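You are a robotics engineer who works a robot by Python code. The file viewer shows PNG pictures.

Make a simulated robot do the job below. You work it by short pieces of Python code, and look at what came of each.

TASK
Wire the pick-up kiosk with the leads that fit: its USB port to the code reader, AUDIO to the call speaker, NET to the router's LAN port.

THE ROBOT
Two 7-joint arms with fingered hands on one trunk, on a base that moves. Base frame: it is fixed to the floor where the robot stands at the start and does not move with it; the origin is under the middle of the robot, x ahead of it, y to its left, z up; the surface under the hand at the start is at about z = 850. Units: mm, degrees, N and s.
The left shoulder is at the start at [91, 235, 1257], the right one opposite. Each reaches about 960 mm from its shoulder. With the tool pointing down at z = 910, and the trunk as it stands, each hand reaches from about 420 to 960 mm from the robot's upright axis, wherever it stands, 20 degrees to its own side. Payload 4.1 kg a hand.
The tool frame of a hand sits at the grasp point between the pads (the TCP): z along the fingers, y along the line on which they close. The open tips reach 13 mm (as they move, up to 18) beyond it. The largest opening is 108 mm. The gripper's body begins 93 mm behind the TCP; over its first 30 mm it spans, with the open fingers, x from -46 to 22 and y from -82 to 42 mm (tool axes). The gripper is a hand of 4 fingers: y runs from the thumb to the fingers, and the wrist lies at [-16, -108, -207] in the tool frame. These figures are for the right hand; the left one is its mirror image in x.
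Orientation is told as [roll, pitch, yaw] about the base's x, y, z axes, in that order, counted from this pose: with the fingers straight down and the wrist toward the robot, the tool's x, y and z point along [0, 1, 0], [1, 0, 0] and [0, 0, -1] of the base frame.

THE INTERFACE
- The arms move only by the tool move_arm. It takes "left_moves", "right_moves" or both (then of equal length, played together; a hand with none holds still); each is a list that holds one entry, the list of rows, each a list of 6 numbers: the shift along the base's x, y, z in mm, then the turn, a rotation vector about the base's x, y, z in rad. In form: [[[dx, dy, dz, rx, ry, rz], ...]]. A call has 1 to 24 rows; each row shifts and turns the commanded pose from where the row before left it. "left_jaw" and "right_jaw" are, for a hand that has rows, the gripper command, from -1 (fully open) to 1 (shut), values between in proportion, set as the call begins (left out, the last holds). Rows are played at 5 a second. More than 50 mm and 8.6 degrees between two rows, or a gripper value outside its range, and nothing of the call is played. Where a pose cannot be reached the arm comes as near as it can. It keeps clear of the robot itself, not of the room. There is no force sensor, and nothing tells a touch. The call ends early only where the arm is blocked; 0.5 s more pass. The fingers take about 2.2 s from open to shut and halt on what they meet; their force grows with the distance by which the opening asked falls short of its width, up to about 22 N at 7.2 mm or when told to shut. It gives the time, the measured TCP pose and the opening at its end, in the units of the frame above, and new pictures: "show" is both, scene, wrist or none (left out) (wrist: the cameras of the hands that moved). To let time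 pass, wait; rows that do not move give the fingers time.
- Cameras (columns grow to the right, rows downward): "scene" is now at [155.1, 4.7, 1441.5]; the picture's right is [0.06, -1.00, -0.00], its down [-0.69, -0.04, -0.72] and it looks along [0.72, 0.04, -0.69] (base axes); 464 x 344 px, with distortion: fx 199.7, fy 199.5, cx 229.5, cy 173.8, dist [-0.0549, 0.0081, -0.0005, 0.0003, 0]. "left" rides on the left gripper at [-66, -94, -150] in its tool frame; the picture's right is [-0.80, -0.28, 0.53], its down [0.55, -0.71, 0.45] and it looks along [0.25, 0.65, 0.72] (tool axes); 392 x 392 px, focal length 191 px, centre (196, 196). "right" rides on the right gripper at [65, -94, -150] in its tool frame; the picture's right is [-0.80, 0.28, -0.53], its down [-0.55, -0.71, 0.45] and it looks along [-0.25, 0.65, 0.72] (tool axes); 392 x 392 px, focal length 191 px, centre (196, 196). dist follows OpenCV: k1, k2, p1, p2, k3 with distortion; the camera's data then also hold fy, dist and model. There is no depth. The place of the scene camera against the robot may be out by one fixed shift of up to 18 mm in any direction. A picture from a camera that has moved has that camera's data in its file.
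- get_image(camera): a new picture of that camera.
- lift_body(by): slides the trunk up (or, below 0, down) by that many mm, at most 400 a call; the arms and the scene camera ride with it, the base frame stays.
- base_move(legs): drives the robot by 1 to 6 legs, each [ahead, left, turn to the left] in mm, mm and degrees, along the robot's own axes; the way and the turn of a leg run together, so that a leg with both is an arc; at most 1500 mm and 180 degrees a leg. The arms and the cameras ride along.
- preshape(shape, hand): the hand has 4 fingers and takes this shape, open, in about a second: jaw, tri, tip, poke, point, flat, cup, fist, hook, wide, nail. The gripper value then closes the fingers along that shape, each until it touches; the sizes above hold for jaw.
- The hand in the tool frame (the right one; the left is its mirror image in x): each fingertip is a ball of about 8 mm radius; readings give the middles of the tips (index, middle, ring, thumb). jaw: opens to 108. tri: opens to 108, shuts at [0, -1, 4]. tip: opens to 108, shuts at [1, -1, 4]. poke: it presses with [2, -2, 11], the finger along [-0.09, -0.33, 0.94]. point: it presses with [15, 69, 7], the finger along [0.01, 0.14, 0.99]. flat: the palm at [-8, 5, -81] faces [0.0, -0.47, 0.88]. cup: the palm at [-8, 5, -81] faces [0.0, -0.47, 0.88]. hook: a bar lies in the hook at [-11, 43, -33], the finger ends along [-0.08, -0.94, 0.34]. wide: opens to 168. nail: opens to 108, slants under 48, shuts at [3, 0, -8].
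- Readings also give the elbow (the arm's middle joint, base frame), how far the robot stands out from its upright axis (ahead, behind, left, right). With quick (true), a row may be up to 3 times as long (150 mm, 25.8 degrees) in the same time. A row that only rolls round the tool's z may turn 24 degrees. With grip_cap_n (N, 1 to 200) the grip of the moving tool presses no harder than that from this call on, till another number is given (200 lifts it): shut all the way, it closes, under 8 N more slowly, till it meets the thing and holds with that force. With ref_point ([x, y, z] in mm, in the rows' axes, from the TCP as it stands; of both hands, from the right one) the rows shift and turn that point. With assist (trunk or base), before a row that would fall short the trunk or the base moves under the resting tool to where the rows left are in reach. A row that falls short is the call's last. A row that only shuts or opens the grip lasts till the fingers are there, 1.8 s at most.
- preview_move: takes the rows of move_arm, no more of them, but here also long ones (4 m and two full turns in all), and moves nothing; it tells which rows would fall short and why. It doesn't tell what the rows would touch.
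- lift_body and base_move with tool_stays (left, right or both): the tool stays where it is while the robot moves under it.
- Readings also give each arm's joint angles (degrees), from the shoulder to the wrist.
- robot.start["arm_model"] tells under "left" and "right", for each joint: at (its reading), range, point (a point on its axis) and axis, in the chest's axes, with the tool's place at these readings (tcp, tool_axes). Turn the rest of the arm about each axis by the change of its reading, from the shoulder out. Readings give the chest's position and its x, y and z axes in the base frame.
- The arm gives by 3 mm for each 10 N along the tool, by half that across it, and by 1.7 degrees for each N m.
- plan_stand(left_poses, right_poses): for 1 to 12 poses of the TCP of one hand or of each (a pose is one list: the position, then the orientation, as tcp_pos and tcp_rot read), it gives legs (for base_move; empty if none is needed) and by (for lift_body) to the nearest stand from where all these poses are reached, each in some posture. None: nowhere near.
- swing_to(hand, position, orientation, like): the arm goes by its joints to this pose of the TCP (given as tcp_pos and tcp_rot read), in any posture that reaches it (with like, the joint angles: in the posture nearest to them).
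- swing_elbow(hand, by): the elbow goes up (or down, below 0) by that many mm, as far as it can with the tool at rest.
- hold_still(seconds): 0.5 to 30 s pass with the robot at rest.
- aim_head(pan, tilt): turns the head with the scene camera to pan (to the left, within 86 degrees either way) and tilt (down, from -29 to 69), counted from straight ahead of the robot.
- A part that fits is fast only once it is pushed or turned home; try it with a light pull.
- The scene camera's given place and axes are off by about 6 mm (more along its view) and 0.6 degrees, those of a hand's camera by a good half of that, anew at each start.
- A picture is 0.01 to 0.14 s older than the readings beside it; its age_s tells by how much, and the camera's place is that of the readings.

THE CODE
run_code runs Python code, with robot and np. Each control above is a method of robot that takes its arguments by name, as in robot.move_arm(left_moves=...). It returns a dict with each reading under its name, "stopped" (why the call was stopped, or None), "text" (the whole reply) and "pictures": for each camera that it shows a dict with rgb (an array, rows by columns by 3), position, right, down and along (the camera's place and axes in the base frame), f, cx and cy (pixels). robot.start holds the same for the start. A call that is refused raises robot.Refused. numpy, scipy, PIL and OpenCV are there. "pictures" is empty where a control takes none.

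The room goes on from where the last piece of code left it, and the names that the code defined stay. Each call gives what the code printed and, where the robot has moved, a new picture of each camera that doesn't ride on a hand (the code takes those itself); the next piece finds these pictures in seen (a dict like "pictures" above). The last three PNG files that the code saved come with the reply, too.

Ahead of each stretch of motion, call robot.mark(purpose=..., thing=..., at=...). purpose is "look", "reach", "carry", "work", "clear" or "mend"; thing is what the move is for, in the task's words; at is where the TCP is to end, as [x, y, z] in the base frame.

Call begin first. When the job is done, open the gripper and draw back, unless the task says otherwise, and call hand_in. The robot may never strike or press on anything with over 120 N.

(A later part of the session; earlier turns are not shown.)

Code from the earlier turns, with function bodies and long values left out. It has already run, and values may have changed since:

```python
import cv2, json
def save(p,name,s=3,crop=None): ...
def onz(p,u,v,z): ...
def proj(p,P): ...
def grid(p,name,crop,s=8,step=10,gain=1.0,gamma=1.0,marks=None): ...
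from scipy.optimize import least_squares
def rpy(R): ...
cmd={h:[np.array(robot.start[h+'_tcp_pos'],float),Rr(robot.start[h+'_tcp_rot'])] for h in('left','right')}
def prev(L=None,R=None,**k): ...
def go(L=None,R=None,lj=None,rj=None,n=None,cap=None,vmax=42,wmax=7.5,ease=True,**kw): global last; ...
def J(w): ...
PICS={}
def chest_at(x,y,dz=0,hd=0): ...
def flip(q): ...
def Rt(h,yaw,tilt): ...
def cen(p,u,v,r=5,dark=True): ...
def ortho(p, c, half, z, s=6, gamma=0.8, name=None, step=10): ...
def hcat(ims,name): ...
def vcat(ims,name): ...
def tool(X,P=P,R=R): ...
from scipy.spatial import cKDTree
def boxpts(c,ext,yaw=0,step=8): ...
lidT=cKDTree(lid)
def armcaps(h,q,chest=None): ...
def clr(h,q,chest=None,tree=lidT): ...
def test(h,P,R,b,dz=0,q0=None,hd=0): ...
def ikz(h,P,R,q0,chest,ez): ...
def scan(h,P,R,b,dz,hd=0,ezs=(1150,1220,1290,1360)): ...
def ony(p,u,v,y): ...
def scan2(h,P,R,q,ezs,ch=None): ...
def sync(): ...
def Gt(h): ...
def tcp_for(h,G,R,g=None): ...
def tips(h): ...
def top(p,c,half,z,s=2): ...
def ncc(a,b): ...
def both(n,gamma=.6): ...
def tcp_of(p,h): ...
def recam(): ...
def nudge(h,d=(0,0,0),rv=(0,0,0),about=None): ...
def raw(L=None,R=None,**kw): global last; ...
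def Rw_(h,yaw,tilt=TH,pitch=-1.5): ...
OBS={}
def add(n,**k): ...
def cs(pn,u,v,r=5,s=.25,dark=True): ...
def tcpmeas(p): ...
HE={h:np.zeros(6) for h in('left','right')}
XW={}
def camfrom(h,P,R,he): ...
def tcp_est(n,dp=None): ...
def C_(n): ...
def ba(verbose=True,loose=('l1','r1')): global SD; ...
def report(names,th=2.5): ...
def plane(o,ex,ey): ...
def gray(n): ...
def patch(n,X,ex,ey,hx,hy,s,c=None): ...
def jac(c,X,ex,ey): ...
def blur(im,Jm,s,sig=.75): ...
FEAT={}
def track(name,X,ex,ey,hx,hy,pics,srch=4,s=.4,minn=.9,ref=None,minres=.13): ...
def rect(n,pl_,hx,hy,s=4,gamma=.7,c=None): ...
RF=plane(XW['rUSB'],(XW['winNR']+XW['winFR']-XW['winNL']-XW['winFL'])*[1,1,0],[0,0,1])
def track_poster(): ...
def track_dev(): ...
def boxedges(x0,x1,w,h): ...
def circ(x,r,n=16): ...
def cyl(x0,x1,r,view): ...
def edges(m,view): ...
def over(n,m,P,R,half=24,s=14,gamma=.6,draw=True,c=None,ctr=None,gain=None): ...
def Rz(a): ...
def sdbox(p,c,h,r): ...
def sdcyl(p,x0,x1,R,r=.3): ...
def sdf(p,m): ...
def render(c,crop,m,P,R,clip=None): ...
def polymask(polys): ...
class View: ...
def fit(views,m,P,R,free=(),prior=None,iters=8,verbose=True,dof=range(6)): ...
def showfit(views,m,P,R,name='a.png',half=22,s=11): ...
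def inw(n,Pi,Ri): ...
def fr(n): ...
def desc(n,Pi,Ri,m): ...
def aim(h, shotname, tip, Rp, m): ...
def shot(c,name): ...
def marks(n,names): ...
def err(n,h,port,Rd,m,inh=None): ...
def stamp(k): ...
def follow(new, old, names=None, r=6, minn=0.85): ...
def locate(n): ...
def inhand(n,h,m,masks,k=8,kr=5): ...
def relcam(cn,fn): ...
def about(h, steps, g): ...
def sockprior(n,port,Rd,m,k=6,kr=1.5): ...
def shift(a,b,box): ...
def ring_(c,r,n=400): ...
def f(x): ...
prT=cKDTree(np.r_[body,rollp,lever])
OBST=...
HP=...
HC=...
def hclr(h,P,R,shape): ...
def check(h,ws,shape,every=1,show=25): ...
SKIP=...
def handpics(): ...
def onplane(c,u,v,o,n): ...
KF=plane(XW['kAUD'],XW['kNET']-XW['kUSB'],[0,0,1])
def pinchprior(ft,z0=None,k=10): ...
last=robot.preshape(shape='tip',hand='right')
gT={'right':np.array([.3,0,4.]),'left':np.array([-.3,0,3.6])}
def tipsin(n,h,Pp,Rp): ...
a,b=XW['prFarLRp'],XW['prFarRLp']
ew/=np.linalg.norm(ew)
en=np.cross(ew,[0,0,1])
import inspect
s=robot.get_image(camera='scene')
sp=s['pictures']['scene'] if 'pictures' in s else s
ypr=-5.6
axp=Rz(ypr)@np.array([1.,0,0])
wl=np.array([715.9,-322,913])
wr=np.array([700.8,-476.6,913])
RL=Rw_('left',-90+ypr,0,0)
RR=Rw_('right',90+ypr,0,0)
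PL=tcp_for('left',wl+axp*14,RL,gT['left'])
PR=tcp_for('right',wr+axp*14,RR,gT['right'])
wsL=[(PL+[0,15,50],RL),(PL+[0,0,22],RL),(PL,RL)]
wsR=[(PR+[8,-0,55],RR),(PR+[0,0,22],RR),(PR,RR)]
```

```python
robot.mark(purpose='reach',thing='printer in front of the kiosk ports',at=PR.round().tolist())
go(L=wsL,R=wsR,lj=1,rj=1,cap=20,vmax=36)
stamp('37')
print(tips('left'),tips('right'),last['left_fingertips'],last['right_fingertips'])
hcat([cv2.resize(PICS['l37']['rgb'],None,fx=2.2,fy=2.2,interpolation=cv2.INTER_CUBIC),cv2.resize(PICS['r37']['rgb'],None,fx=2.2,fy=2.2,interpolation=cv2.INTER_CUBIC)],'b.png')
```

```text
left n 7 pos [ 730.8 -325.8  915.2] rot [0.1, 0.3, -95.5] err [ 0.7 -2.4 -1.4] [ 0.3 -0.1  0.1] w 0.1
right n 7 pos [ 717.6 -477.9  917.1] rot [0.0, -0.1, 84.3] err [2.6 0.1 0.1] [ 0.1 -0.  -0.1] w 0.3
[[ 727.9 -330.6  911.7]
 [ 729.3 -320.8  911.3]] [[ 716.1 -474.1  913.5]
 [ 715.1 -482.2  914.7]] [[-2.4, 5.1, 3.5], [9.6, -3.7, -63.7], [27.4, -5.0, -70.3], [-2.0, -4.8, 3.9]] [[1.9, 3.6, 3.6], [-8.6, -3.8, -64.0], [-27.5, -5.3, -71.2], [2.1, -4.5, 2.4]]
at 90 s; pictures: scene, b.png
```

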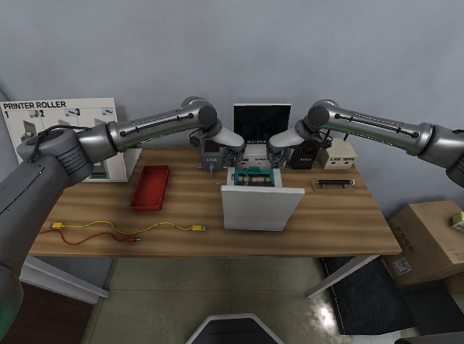

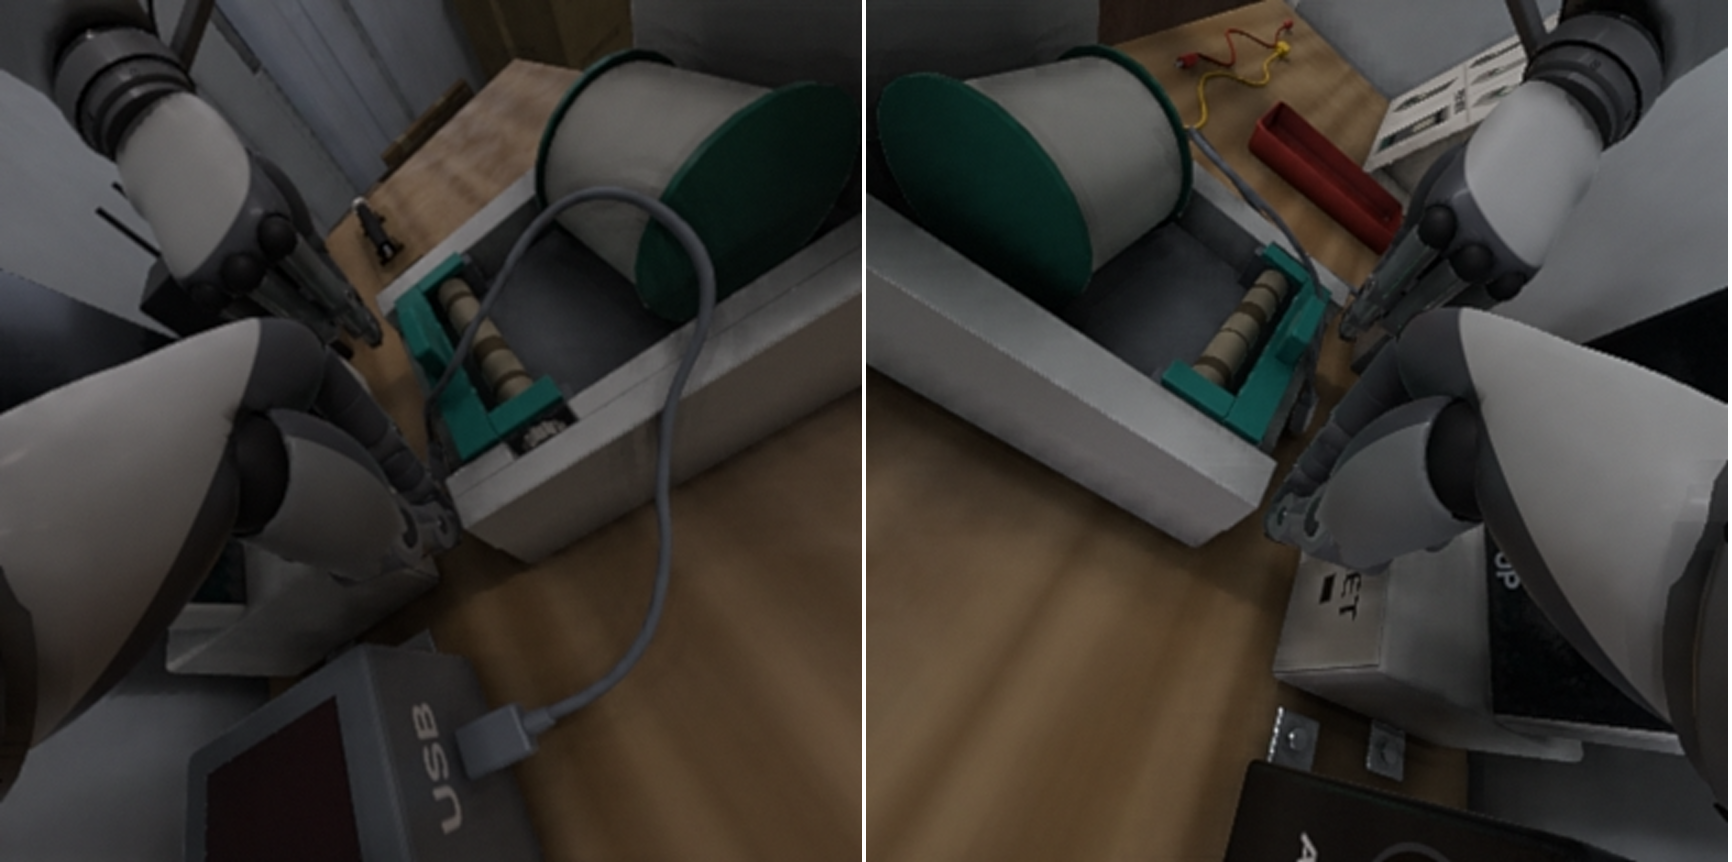

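```python
robot.mark(purpose='work',thing='printer in front of the kiosk ports',at=(PR-axp*45).round().tolist())
raw(L=[list(-axp*d) for d in (4,3,2,2)],R=[list(-axp*d) for d in (5,4,2,2)])
stamp('38')
def pm(n,X): return proj(C_(n),X)
Xp=[XW[k] for k in ('prFarLL','prFarLR','prFarRL','prFarRR')]
hcat([grid(PICS['l38'],None,(150,170,270,290),7,gamma=.6,marks=pm('l38',Xp)),grid(PICS['r38'],None,(120,170,240,290),7,gamma=.6,marks=pm('r38',Xp))],'b.png')
hcat([grid(PICS['l37'],None,(150,170,270,290),7,gamma=.6,marks=pm('l37',Xp)),grid(PICS['r37'],None,(120,170,240,290),7,gamma=.6,marks=pm('r37',Xp))],'a.png')
```

```text
left pos [ 724.8 -323.5  915.6] rot [0.2, 0.2, -95.5] err [ 5.6 -1.2 -1. ] [ 0.2 -0.2  0.1] w 0.1 [[-2.4, 5.1, 3.5], [-2.0, -4.8, 3.9]]
right pos [ 707.7 -477.7  916.4] rot [0.0, -0.2, 84.3] err [ 5.6 -1.  -0.6] [ 0.2 -0.  -0.1] w 0.3 [[2.3, 5.0, 3.6], [2.1, -4.5, 2.4]]
at 91 s; pictures: scene, b.png, a.png
```

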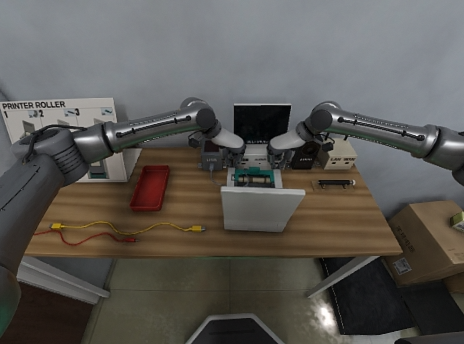

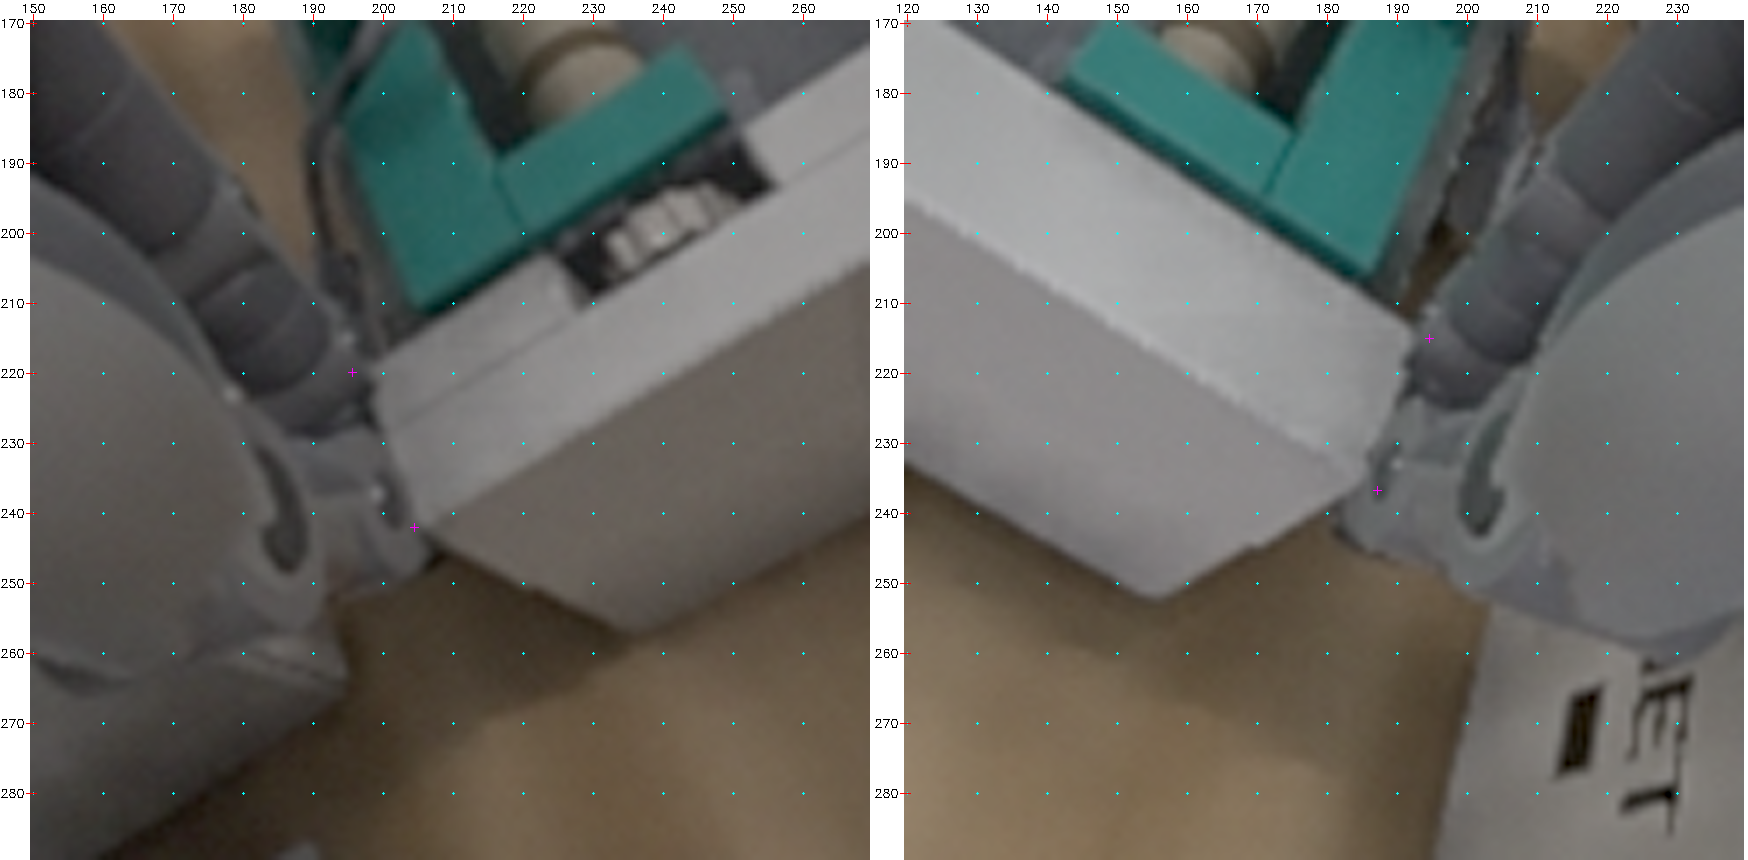

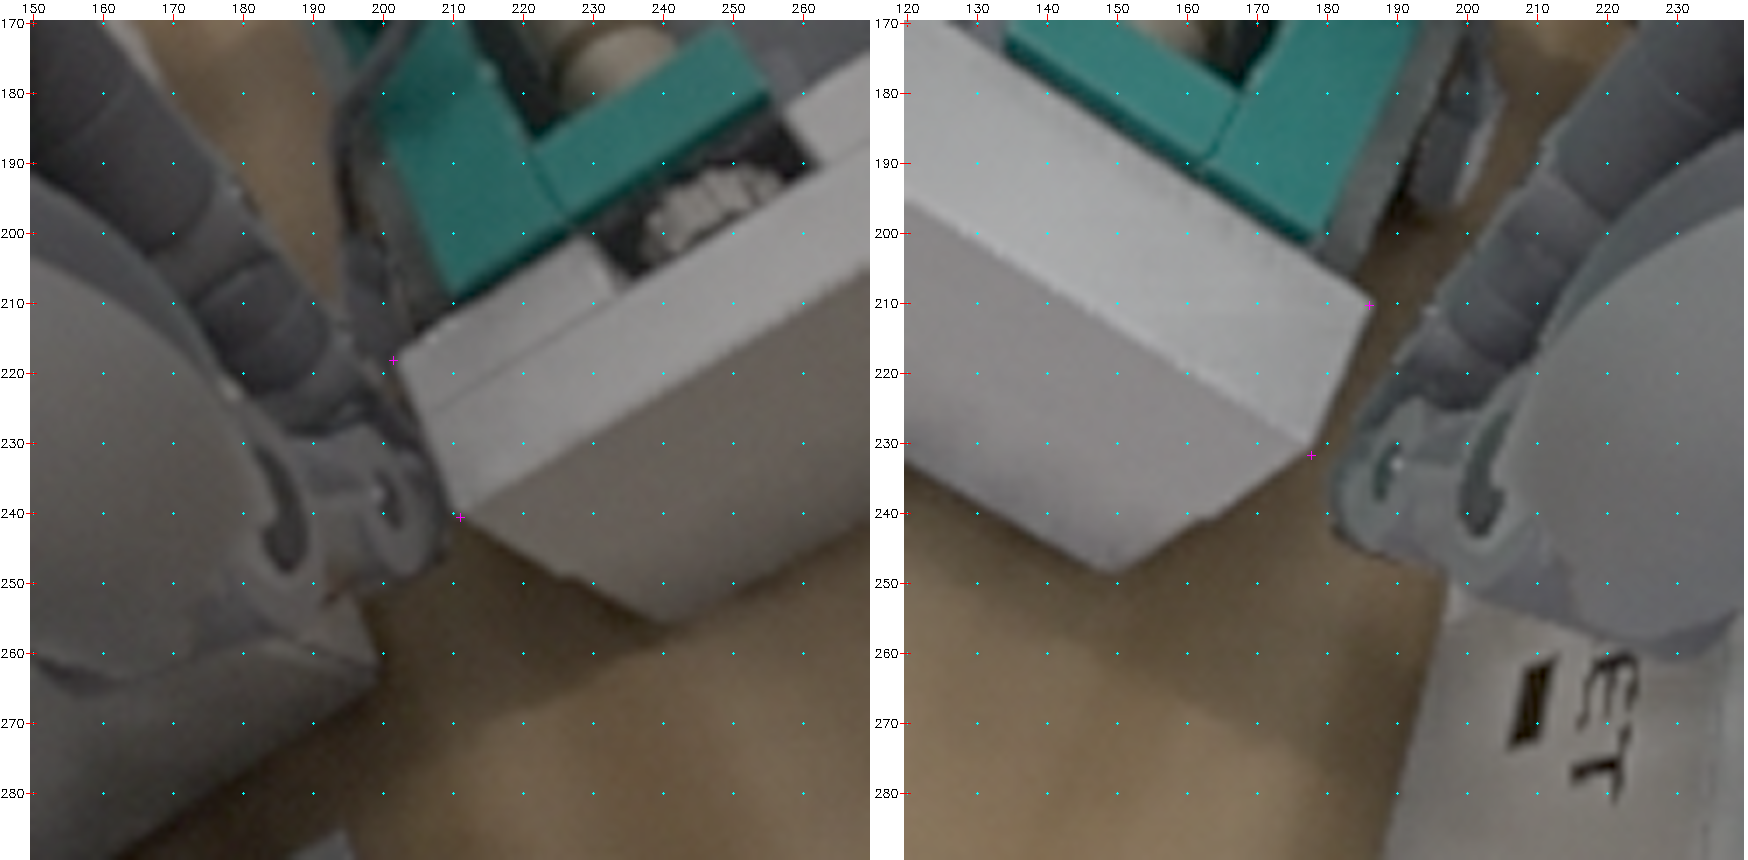

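```python
def trackpts(a,b,pts_,r=7):
    out=[]
    for u,v in pts_:
        A=cv2.resize(cv2.getRectSubPix(gray(a),(2*r+1,2*r+1),(float(u),float(v))),None,fx=8,fy=8,interpolation=cv2.INTER_CUBIC)
        B=cv2.resize(cv2.getRectSubPix(gray(b),(2*r+29,2*r+29),(float(u),float(v))),None,fx=8,fy=8,interpolation=cv2.INTER_CUBIC)
        R_=cv2.matchTemplate(B,A,cv2.TM_CCOEFF_NORMED);j,i=np.unravel_index(R_.argmax(),R_.shape)
        out.append((u+i/8-14,v+j/8-14,R_.max()))
    return np.array(out)
def rel(a,b,fixed,mov):
    ca,cb=C_(a),C_(b);h=PICS[b]['cam']
    X=np.array([onz(ca,u,v,z) for u,v,z in fixed]);o=trackpts(a,b,[f[:2] for f in fixed])
    def f(dp): return np.r_[((proj(camfrom(h,*tcp_est(b,dp),HE[h]),X)-o[:,:2])/.25).ravel(),dp[:3]/2,dp[3:]/.005]
    s=least_squares(f,np.zeros(6),loss='soft_l1',f_scale=2,x_scale=[1,1,1,.003,.003,.003]);print(b,'dp',s.x[:3],np.degrees(s.x[3:]),'res',(s.fun[:-6]*.25).round(1),o[:,2].round(2))
    c2=camfrom(h,*tcp_est(b,s.x),HE[h]);o=trackpts(a,b,[f[:2] for f in mov])
    for (u,v,z),oo in zip(mov,o): print('  moved',onz(ca,u,v,z).round(1),(onz(c2,oo[0],oo[1],z)-onz(ca,u,v,z)).round(2),oo[2].round(2))
rel('l37','l38',[(195,328,910),(203,368,910),(240,326,893),(155,318,936),(93,352,936),(196,290,853),(236,28,852.3),(168,100,880)],[(245,192,920),(210,209,922),(240,255,853),(250,172,922)])
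rel('r37','r38',[(209,267,890),(218,265,910),(218,277,910),(194,336,855),(236,339,855),(177,346,1000),(190,48,880),(148,28,857),(189,22,858)],[(177,201,922),(150,248,853),(135,172,922),(162,190,922)])
s2=robot.get_image(camera='scene')['pictures']['scene'];PICS['s38']=s2
print('scene lid',shift('s36','s38',(218,215,290,236)),'tray',shift('s36','s38',(128,180,172,214)))
```

```text
l38 dp [ 0.1 -1.1 -0.5] [0.1 0.4 0.1] res [-0.2 -0.2 -0.2  0.   0.3  0.2 -0.3 -0.4  7.1  7.9 -0.1 -0.3  0.1  0.2
 -0.  -0.2] [1. 1. 1. 1. 1. 1. 1. 1.]
  moved [ 668.8 -330.8  920. ] [-0.5  0.1  0. ] 0.97
  moved [ 704.  -338.3  922. ] [-1.4  0.7  0. ] 0.97
  moved [ 716.2 -312.9  853. ] [-0.6 -0.2  0. ] 0.97
  moved [ 653.8 -343.7  922. ] [-0.3 -0.3  0. ] 0.83
r38 dp [ 3.1 -0.3  0.5] [-0.3  1.8  0.2] res [-0.7 -1.4 -0.9 -1.8 -1.3 -1.5  0.  -1.4  1.6  0.1  0.3  1.5  0.1 -0.
 -0.   1.7  0.7  0.5] [1.  0.9 0.9 0.8 0.7 0.9 1.  1.  0.9]
  moved [ 690.2 -459.2  922. ] [ 2.4 -0.6  0. ] 0.98
  moved [ 698.7 -485.9  853. ] [ 0.5 -1.1  0. ] 0.99
  moved [ 643.5 -453.   922. ] [2.3 0.4 0. ] 0.99
  moved [ 672.7 -456.2  922. ] [ 2.5 -0.2  0. ] 0.99
scene lid (np.float64(-0.2), np.float64(-0.1), 0.98) tray (np.float64(-1.3), np.float64(-0.9), 0.78)
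at 91 s; pictures: none, as the robot has not moved
```

```python
stamp('39')
rel('l37','l39',[(195,328,910),(203,368,910),(240,326,893),(155,318,936),(93,352,936),(236,28,852.3),(168,100,880)],[(245,192,920),(210,209,922),(240,255,853),(250,172,922)])
rel('r37','r39',[(209,267,890),(218,265,910),(218,277,910),(194,336,855),(236,339,855),(177,346,1000),(190,48,880),(148,28,857),(189,22,858)],[(177,201,922),(150,248,853),(135,172,922),(162,190,922)])
P=[(209,267),(218,265),(218,277),(194,336),(236,339),(177,346),(190,48),(148,28),(189,22),(177,201),(150,248),(135,172),(162,190)]
print((trackpts('r37','r39',P)[:,:2]-P).round(1).tolist())
for n in ('l39','r39'): print(n,tcp_est(n)[0]-PICS[n]['cmd'][0], PICS[n].keys())
hcat([cv2.resize(PICS['r37']['rgb'],None,fx=2.2,fy=2.2,interpolation=cv2.INTER_CUBIC),cv2.resize(PICS['r39']['rgb'],None,fx=2.2,fy=2.2,interpolation=cv2.INTER_CUBIC)],'b.png')
hcat([grid(PICS['s36'],None,(170,130,340,260),5,gamma=.8),grid(PICS['s38'],None,(170,130,340,260),5,gamma=.8)],'a.png')
```

```text
l39 dp [ 0.2 -1.1 -0.6] [0.1 0.5 0.1] res [-0.3 -0.3 -0.2  0.   0.2  0.2 -0.3 -0.5  6.7  7.9  0.1  0.2 -0.1 -0.4] [1. 1. 1. 1. 1. 1. 1.]
  moved [ 668.8 -330.8  920. ] [-0.4  0.1  0. ] 0.97
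  moved [ 704.  -338.3  922. ] [-1.3  0.7  0. ] 0.97
  moved [ 716.2 -312.9  853. ] [-0.6 -0.1  0. ] 0.98
  moved [ 653.8 -343.7  922. ] [-0.2 -0.3  0. ] 0.82
r39 dp [ 3.1 -0.3  0.5] [-0.3  1.8  0.2] res [-0.7 -1.4 -0.9 -1.8 -1.3 -1.5  0.  -1.3  1.6  0.1  0.3  1.5  0.1 -0.
 -0.   1.7  0.7  0.5] [1.  0.9 0.9 0.8 0.7 0.9 1.  1.  0.9]
  moved [ 690.2 -459.2  922. ] [ 2.4 -0.6  0. ] 0.98
  moved [ 698.7 -485.9  853. ] [ 0.5 -1.1  0. ] 0.99
  moved [ 643.5 -453.   922. ] [2.3 0.4 0. ] 0.99
  moved [ 672.7 -456.2  922. ] [ 2.5 -0.2  0. ] 0.99
[[6.9, 3.9], [7.0, 4.4], [7.6, 4.1], [7.2, 3.5], [5.8, 2.2], [8.0, 2.5], [2.9, 3.1], [3.4, 3.2], [1.9, 2.5], [7.5, 5.1], [6.6, 3.9], [8.5, 5.8], [7.9, 5.4]]
l39 [ 5.2 -2.  -1.1] dict_keys(['position', 'right', 'down', 'along', 'f', 'cx', 'cy', 'age_s', 'rgb', 'state', 'cam', 'cmd', 'tm', 'g'])
r39 [ 4.9 -0.7 -0.3] dict_keys(['position', 'right', 'down', 'along', 'f', 'cx', 'cy', 'age_s', 'rgb', 'state', 'cam', 'cmd', 'tm', 'g'])
at 91 s; pictures: b.png, a.png
```

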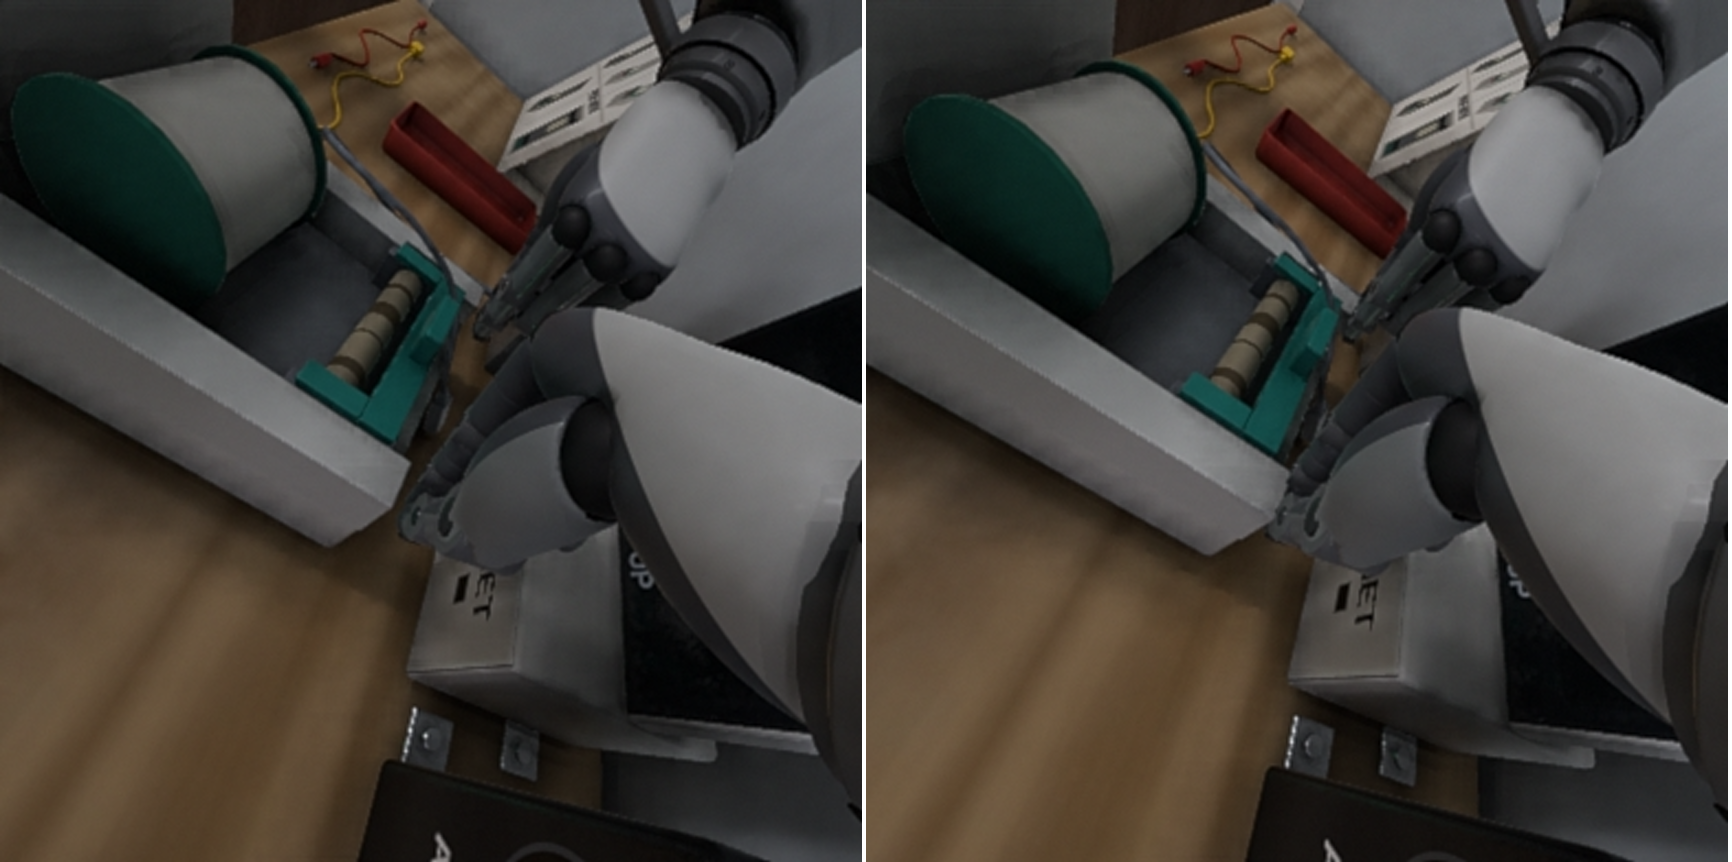

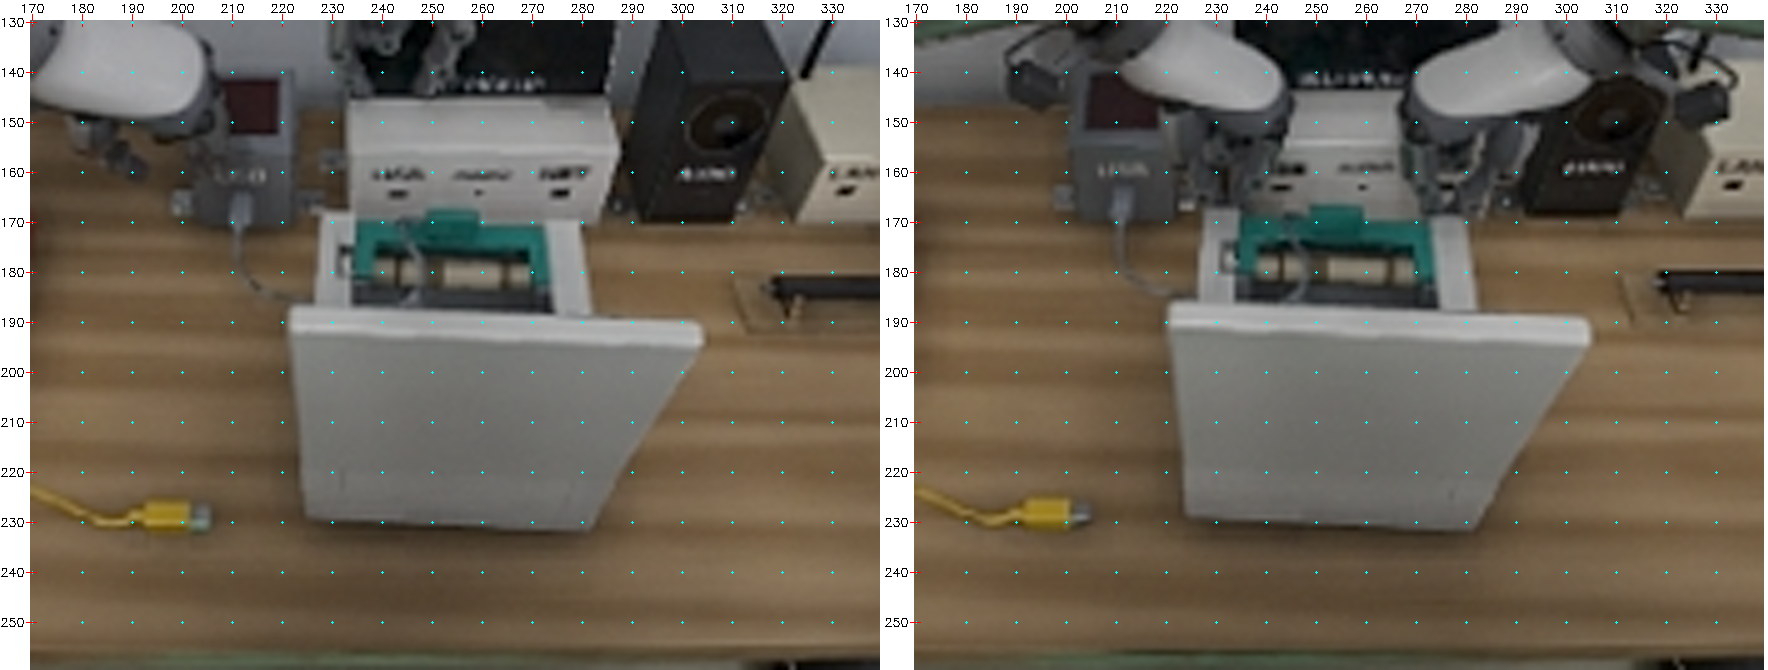

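```python
raw(L=[list(-axp*1.5),[0,0,0]],R=[list(-axp*2.2),[0,0,0]])
stamp('40')
P=[(216,271),(225,269),(201,339),(193,51),(184,206),(157,252),(143,178),(170,195)]
print((trackpts('r39','r40',P)[:,:2]-P).round(2).tolist())
P=[(191,329),(199,369),(234,327),(150,319),(234,29),(239,195),(204,212),(236,256)]
print((trackpts('l39','l40',P)[:,:2]-P).round(2).tolist())
print(last['chest position'],last['robot x, y, heading'])
```

```text
left pos [ 720.4 -324.   916.3] rot [0.1, 0.2, -95.5] err [ 2.7 -1.8 -0.3] [ 0.2 -0.1  0.1] w 0.1 [[-2.4, 5.1, 3.5], [-2.0, -4.8, 3.9]]
right pos [ 704.6 -477.4  917.4] rot [0.0, -0.2, 84.3] err [ 4.7 -0.9  0.4] [ 0.2 -0.  -0.1] w 0.3 [[2.3, 5.0, 3.6], [2.1, -4.5, 2.4]]
[[2.5, 1.0], [2.62, 1.0], [2.88, 0.38], [1.25, 1.0], [-0.12, -0.12], [0.0, -0.25], [0.0, -0.25], [0.12, -0.12]]
[[-3.0, 1.62], [-3.38, 1.62], [-3.25, 1.75], [-2.88, 1.75], [-1.0, 1.25], [0.25, 0.0], [1.88, -1.12], [-0.25, -0.12]]
[94.5, -301.1, 1244.1] [91.5, -300.1, 0.2]
at 92 s; pictures: scene
```

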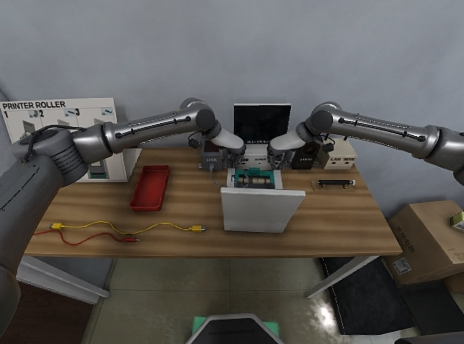

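```python
raw(L=[list(-axp*d) for d in (3,6,7,7,6,3.5)],R=[list(-axp*d) for d in (3,6,7,7,6,3.5)])
stamp('41')
hcat([cv2.resize(PICS['l41']['rgb'],None,fx=2.2,fy=2.2,interpolation=cv2.INTER_CUBIC),cv2.resize(PICS['r41']['rgb'],None,fx=2.2,fy=2.2,interpolation=cv2.INTER_CUBIC)],'b.png')
PICS['s41']=robot.get_image(camera='scene')['pictures']['scene']
grid(PICS['s41'],'a.png',(170,130,340,270),6,gamma=.8)
print(tips('left'),tips('right'))
```

```text
left pos [ 687.  -321.1  917.6] rot [0.2, 0.2, -95.5] err [ 1.7 -2.1  1. ] [ 0.2 -0.2  0.1] w 0.1 [[-2.1, 3.7, 3.9], [-2.0, -4.8, 3.9]]
right pos [ 670.3 -474.   917.2] rot [0.0, -0.2, 84.3] err [ 2.7 -0.7  0.2] [ 0.2 -0.  -0.1] w 0.3 [[2.2, 4.0, 4.0], [2.1, -4.5, 2.4]]
[[ 684.6 -324.6  913.7]
 [ 685.5 -316.1  913.7]] [[ 668.5 -469.8  913.2]
 [ 667.8 -478.3  914.8]]
at 93 s; pictures: scene, b.png, a.png
```

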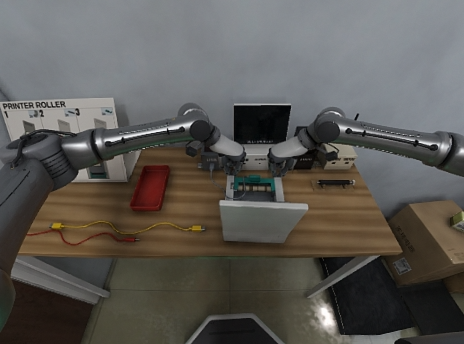

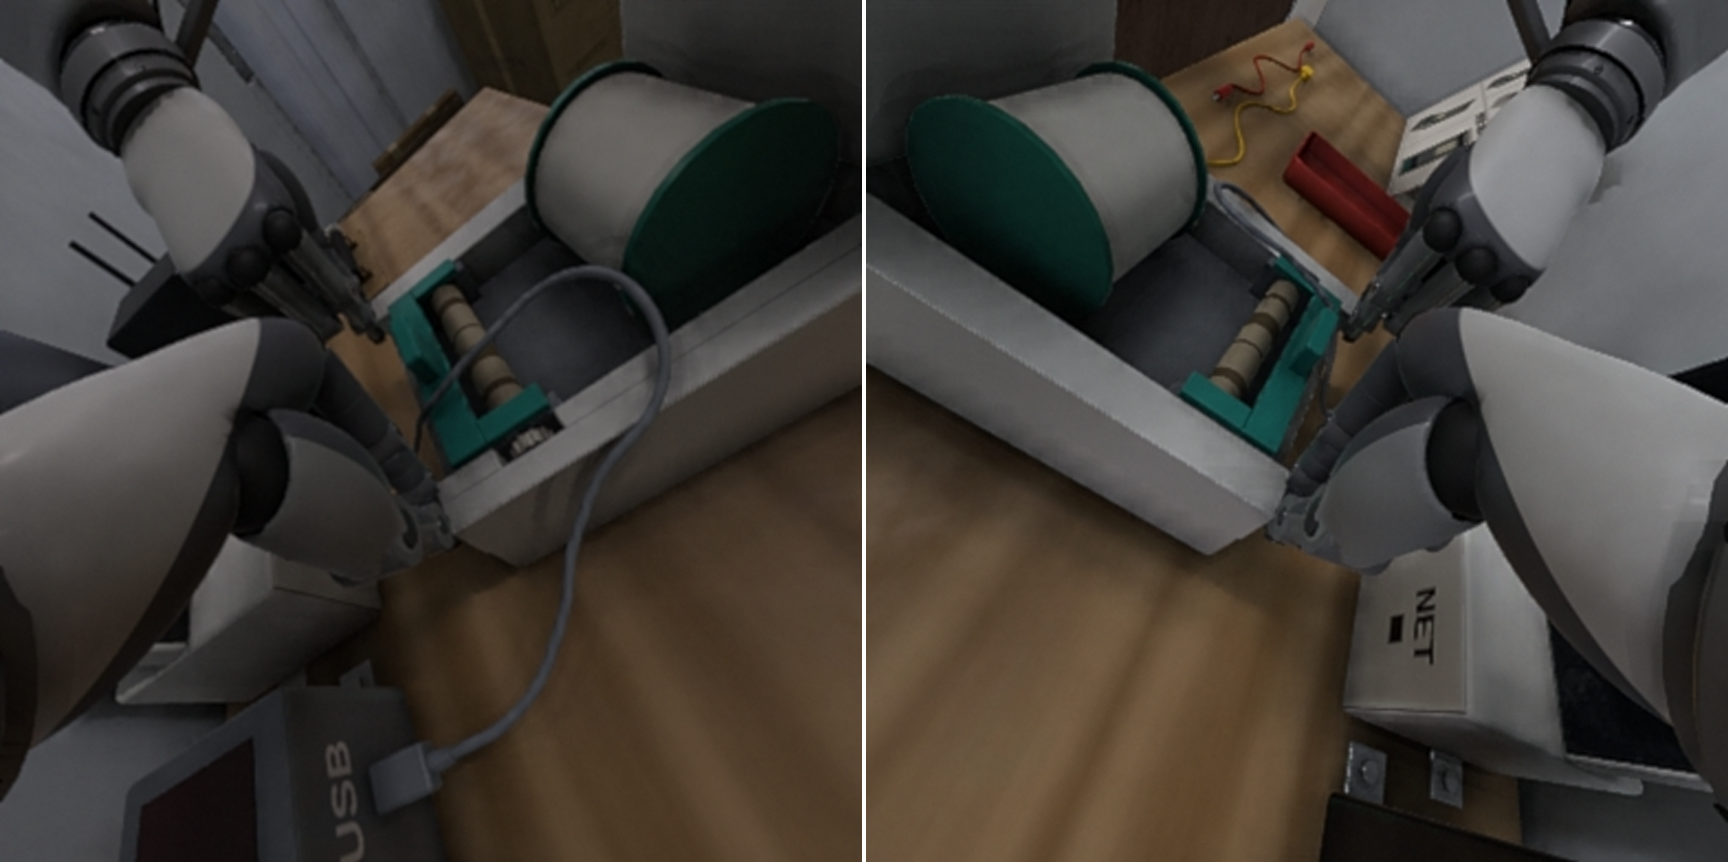

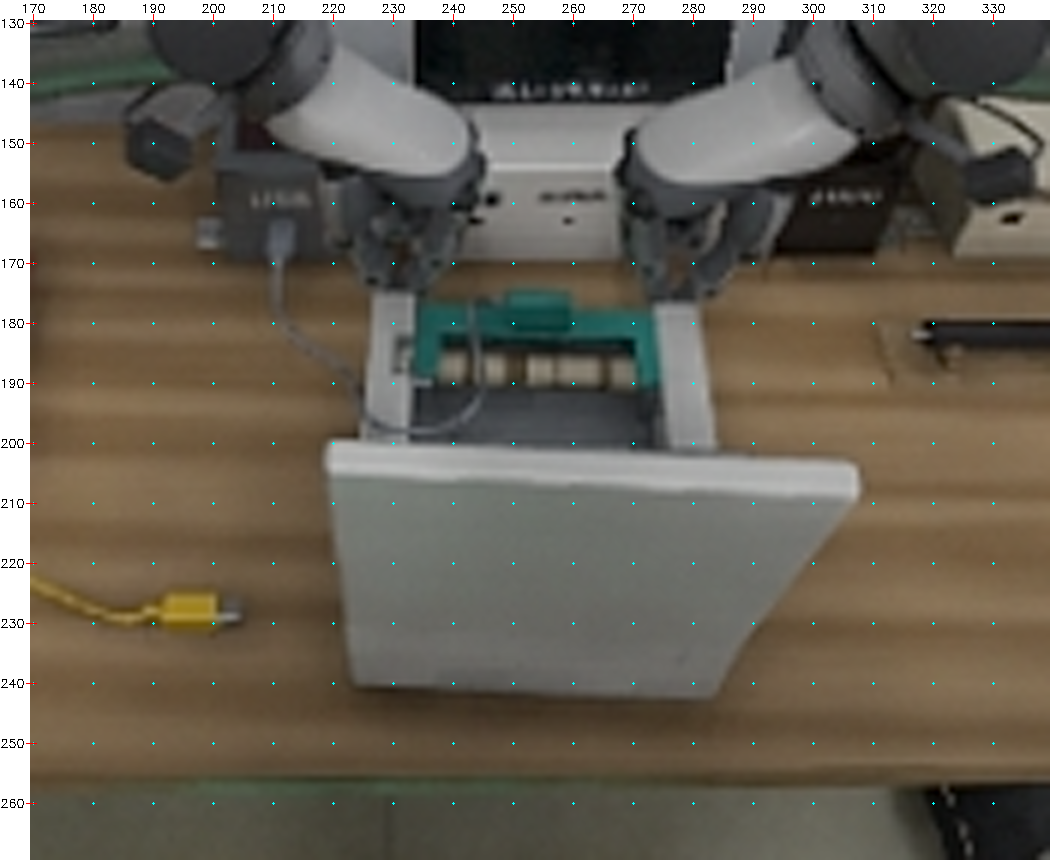

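```python
dpr=-axp*37.8
oldOBST=dict(OBST)
OBST['printer']=cKDTree(OBST['printer'].data+dpr);OBST['lid']=cKDTree(OBST['lid'].data+dpr)
lidT=cKDTree(lidT.data+dpr);prT=cKDTree(prT.data+dpr)
def clr(h,q,chest=None,tree=None):
    tree=tree or lidT
    return [round(tree.query(np.linspace(a,b,15))[0].min()-r) for a,b,r in armcaps(h,q,chest)]
# printer landmarks stay valid only for the old pictures
def track_dev():
    o,ex,ey=KF;pp=handpics()
    for n,a,b,hx,hy in[('kLabU',-62,20,21,9),('kLabA',0,20,23,9),('kLabN',58,20,17,9)]:
        print(n,track(n,XW.get(n,o+a*ex+b*ey),ex,ey,hx,hy,pp,srch=3,minn=.85),end='; ')
    o,ex,ey=RF
    print(track('rLab',XW.get('rLab',o+20*ey),ex,ey,21,9,pp,srch=3,minn=.85),end='; ')
    ex,ey=np.array([0,-1.,0]),np.array([1.,0,0])
    for n in('winNL','winNR','winFL','winFR'): print(n,track(n+'p',XW.get(n+'p',XW[n]),ex,ey,6,6,pp,srch=2.4,minn=.95),end='; ')
    ex=KF[1];ey=np.array([.27,-.012,.963]);ey-=ex*(ey@ex)
    for i,a in enumerate((68,95,122,145)):
        print('scr',track(f'scrT{i}',XW.get(f'scrT{i}',XW['scrBL']+a*ex+11*ey),ex,ey,12,7,pp,srch=4,minn=.85),end='; ')
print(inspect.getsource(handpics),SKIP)
RL2=Rw_('left',-92,5,0);RR2=Rw_('right',87,8,0)
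wsL=[(cmd['left'][0]+[10,2,12],cmd['left'][1]),(np.array([706,-300,965.]),RL2),(np.array([722,-255,972.]),RL2)]
wsR=[(cmd['right'][0]+[10,0,12],cmd['right'][1]),(np.array([698,-455,955.]),RR2),(np.array([712,-420,958.]),RR2)]
check('left',wsL,'tip');check('right',wsR,'tip')
robot.mark(purpose='reach',thing='USB lead plug',at=[712,-420,958])
go(L=wsL,R=wsR,rj=J(30),vmax=36)
stamp('42')
hcat([cv2.resize(PICS['l42']['rgb'],None,fx=2.2,fy=2.2,interpolation=cv2.INTER_CUBIC),cv2.resize(PICS['r42']['rgb'],None,fx=2.2,fy=2.2,interpolation=cv2.INTER_CUBIC)],'b.png')
```

```text
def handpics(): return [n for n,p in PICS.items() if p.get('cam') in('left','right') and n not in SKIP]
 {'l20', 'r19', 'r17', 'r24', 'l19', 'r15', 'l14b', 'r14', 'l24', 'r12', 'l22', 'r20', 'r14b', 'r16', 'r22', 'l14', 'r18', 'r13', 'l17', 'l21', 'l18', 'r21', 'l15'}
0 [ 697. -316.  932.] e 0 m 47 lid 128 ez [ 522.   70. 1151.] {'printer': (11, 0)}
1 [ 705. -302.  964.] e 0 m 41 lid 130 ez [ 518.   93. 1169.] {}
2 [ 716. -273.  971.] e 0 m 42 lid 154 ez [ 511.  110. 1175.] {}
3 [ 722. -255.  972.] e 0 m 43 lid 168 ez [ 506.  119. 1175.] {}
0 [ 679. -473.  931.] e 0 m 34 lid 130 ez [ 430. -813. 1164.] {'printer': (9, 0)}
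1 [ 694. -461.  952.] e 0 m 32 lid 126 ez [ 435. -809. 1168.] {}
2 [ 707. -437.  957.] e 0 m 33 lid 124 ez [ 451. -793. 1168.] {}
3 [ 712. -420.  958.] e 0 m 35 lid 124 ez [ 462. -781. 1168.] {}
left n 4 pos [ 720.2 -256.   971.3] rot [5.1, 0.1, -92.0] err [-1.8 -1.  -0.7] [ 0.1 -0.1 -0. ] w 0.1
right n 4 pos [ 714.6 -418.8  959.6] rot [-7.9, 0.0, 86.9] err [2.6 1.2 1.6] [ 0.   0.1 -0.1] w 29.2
at 95 s; pictures: scene, b.png
```

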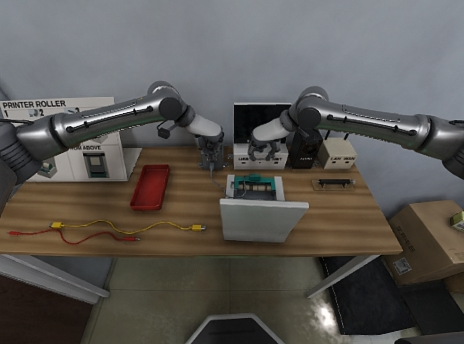

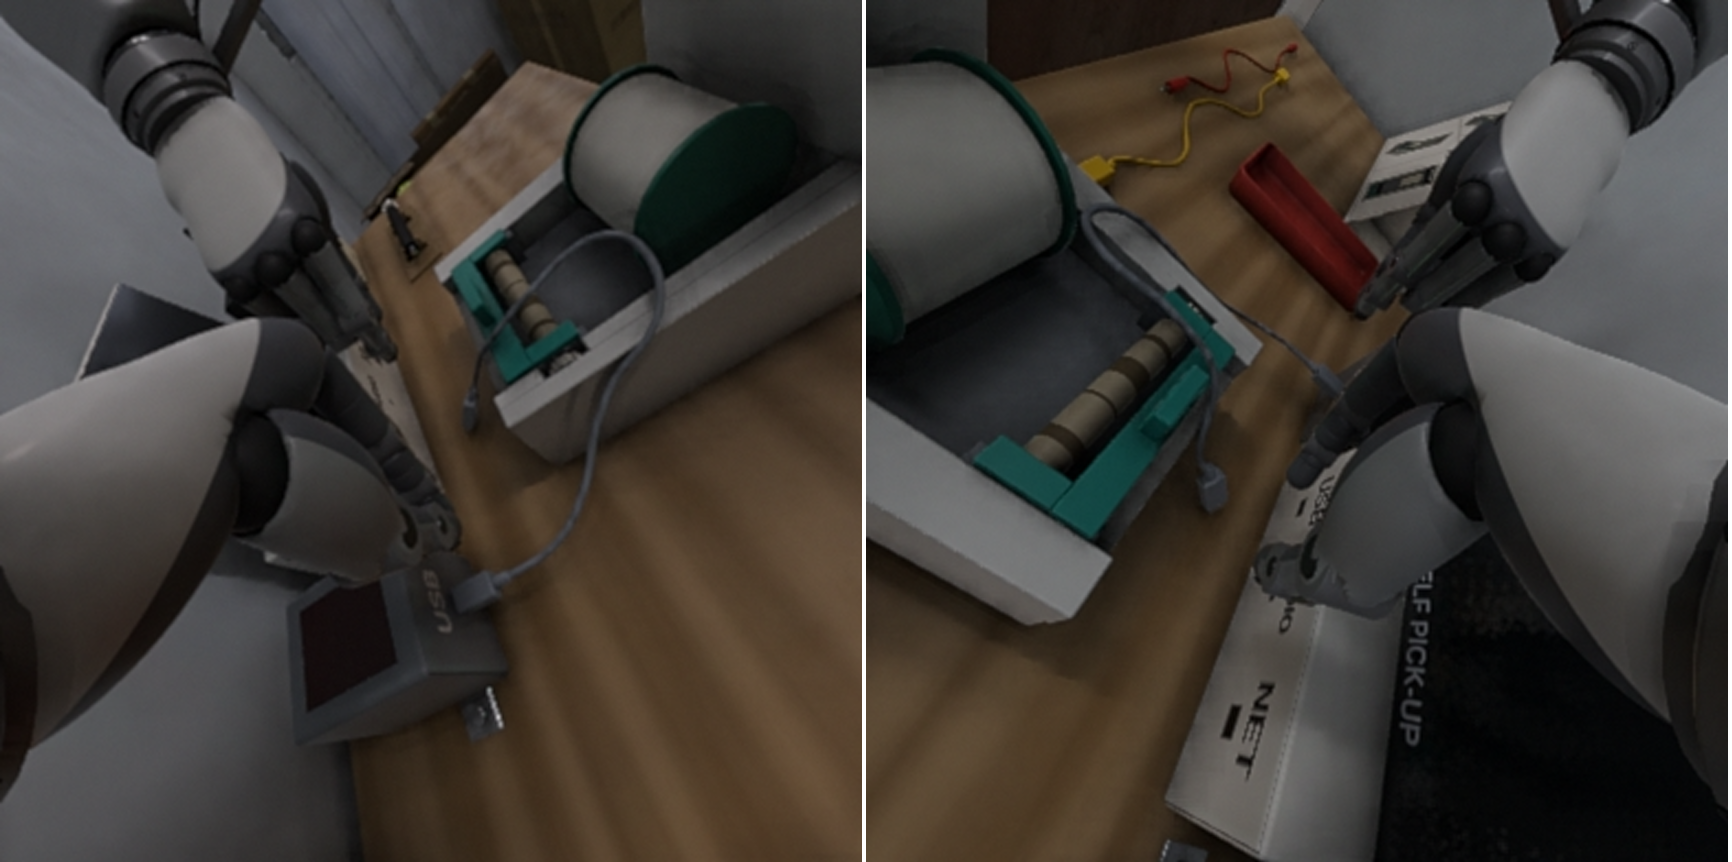

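```python
SKIP|={'l36','r36','l38','r38','l39','r39','l40','r40'}
def newobs(n):
    # observe the fixed landmarks in picture n against their best earlier pictures
    got=[]
    o,ex,ey=KF
    items=[('kLabU',ex,ey,21,9),('kLabA',ex,ey,23,9),('kLabN',ex,ey,17,9),('rLab',RF[1],RF[2],21,9)]
    items+=[(k,)+FEAT[k] for k in FEAT if k.startswith(('win','scrT','po','sp','rt'))]
    for k,ex,ey,hx,hy in items:
        if k not in XW or k not in OBS: continue
        X=XW[k];c=C_(n);nrm=np.cross(ex,ey);s=.4;srch=4
        if (c['position']-X)@nrm<=0:continue
        pb=patch(n,X,ex,ey,hx+srch,hy+srch,s,c)
        if pb is None:continue
        Jb=jac(c,X,ex,ey)
        if np.linalg.svd(Jb)[1][1]<.12:continue
        res_=[]
        for rn in OBS[k]:
            if rn==n: continue
            cr=C_(rn);Xr=onplane(cr,*OBS[k][rn][:2],X,nrm);pa=patch(rn,Xr,ex,ey,hx+srch,hy+srch,s,cr)
            if pa is None:continue
            Ja=jac(cr,X,ex,ey);kk=int(round(srch/s))
            a=blur(pa,Jb,s)[kk:-kk,kk:-kk];b=blur(pb,Ja,s)
            r=cv2.matchTemplate(b,a,cv2.TM_CCOEFF_NORMED);j,i=np.unravel_index(r.argmax(),r.shape)
            if r.max()<.88 or min(i,j)<1 or i>r.shape[1]-2 or j>r.shape[0]-2:continue
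            g=np.array([r[j,i+1]-r[j,i-1],r[j+1,i]-r[j-1,i]])/2;xy=(r[j+1,i+1]+r[j-1,i-1]-r[j+1,i-1]-r[j-1,i+1])/4
            Hh=np.array([[r[j,i+1]-2*r[j,i]+r[j,i-1],xy],[xy,r[j+1,i]-2*r[j,i]+r[j-1,i]]])
            if np.linalg.eigvalsh(Hh).max()>-1e-4:continue
            d=-np.linalg.solve(Hh,g)
            if np.abs(d).max()>1.5:continue
            sh=(np.array([i,j])+d-kk)*s;res_.append((r.max(),*proj(c,X+sh[0]*ex+sh[1]*ey)[0]))
        if res_:
            res_=np.array(sorted(res_,reverse=True)[:3]);OBS[k][n]=(*np.median(res_[:,1:],0),.3);got.append(k)
    return got
for n in('l42','r42'):
    print(n,newobs(n))
hcat([grid(PICS['l42'],None,(195,160,240,205),18,5,gain=1.8,gamma=.9),grid(PICS['r42'],None,(135,195,180,240),18,5,gain=1.8,gamma=.9)],'a.png')
ks=['kUSB','kAUD','kNET','rUSB','winNL','winNR','winFL','winFR']
hcat([grid(PICS['l42'],None,(120,225,250,345),6,gain=1.5,gamma=.8,marks=marks('l42',ks)),grid(PICS['r42'],None,(130,205,270,365),6,gain=1.2,gamma=.8,marks=marks('r42',ks))],'b.png')
```

```text
l42 ['winFLp']
r42 ['scrT2', 'scrT3']
at 95 s; pictures: a.png, b.png
```

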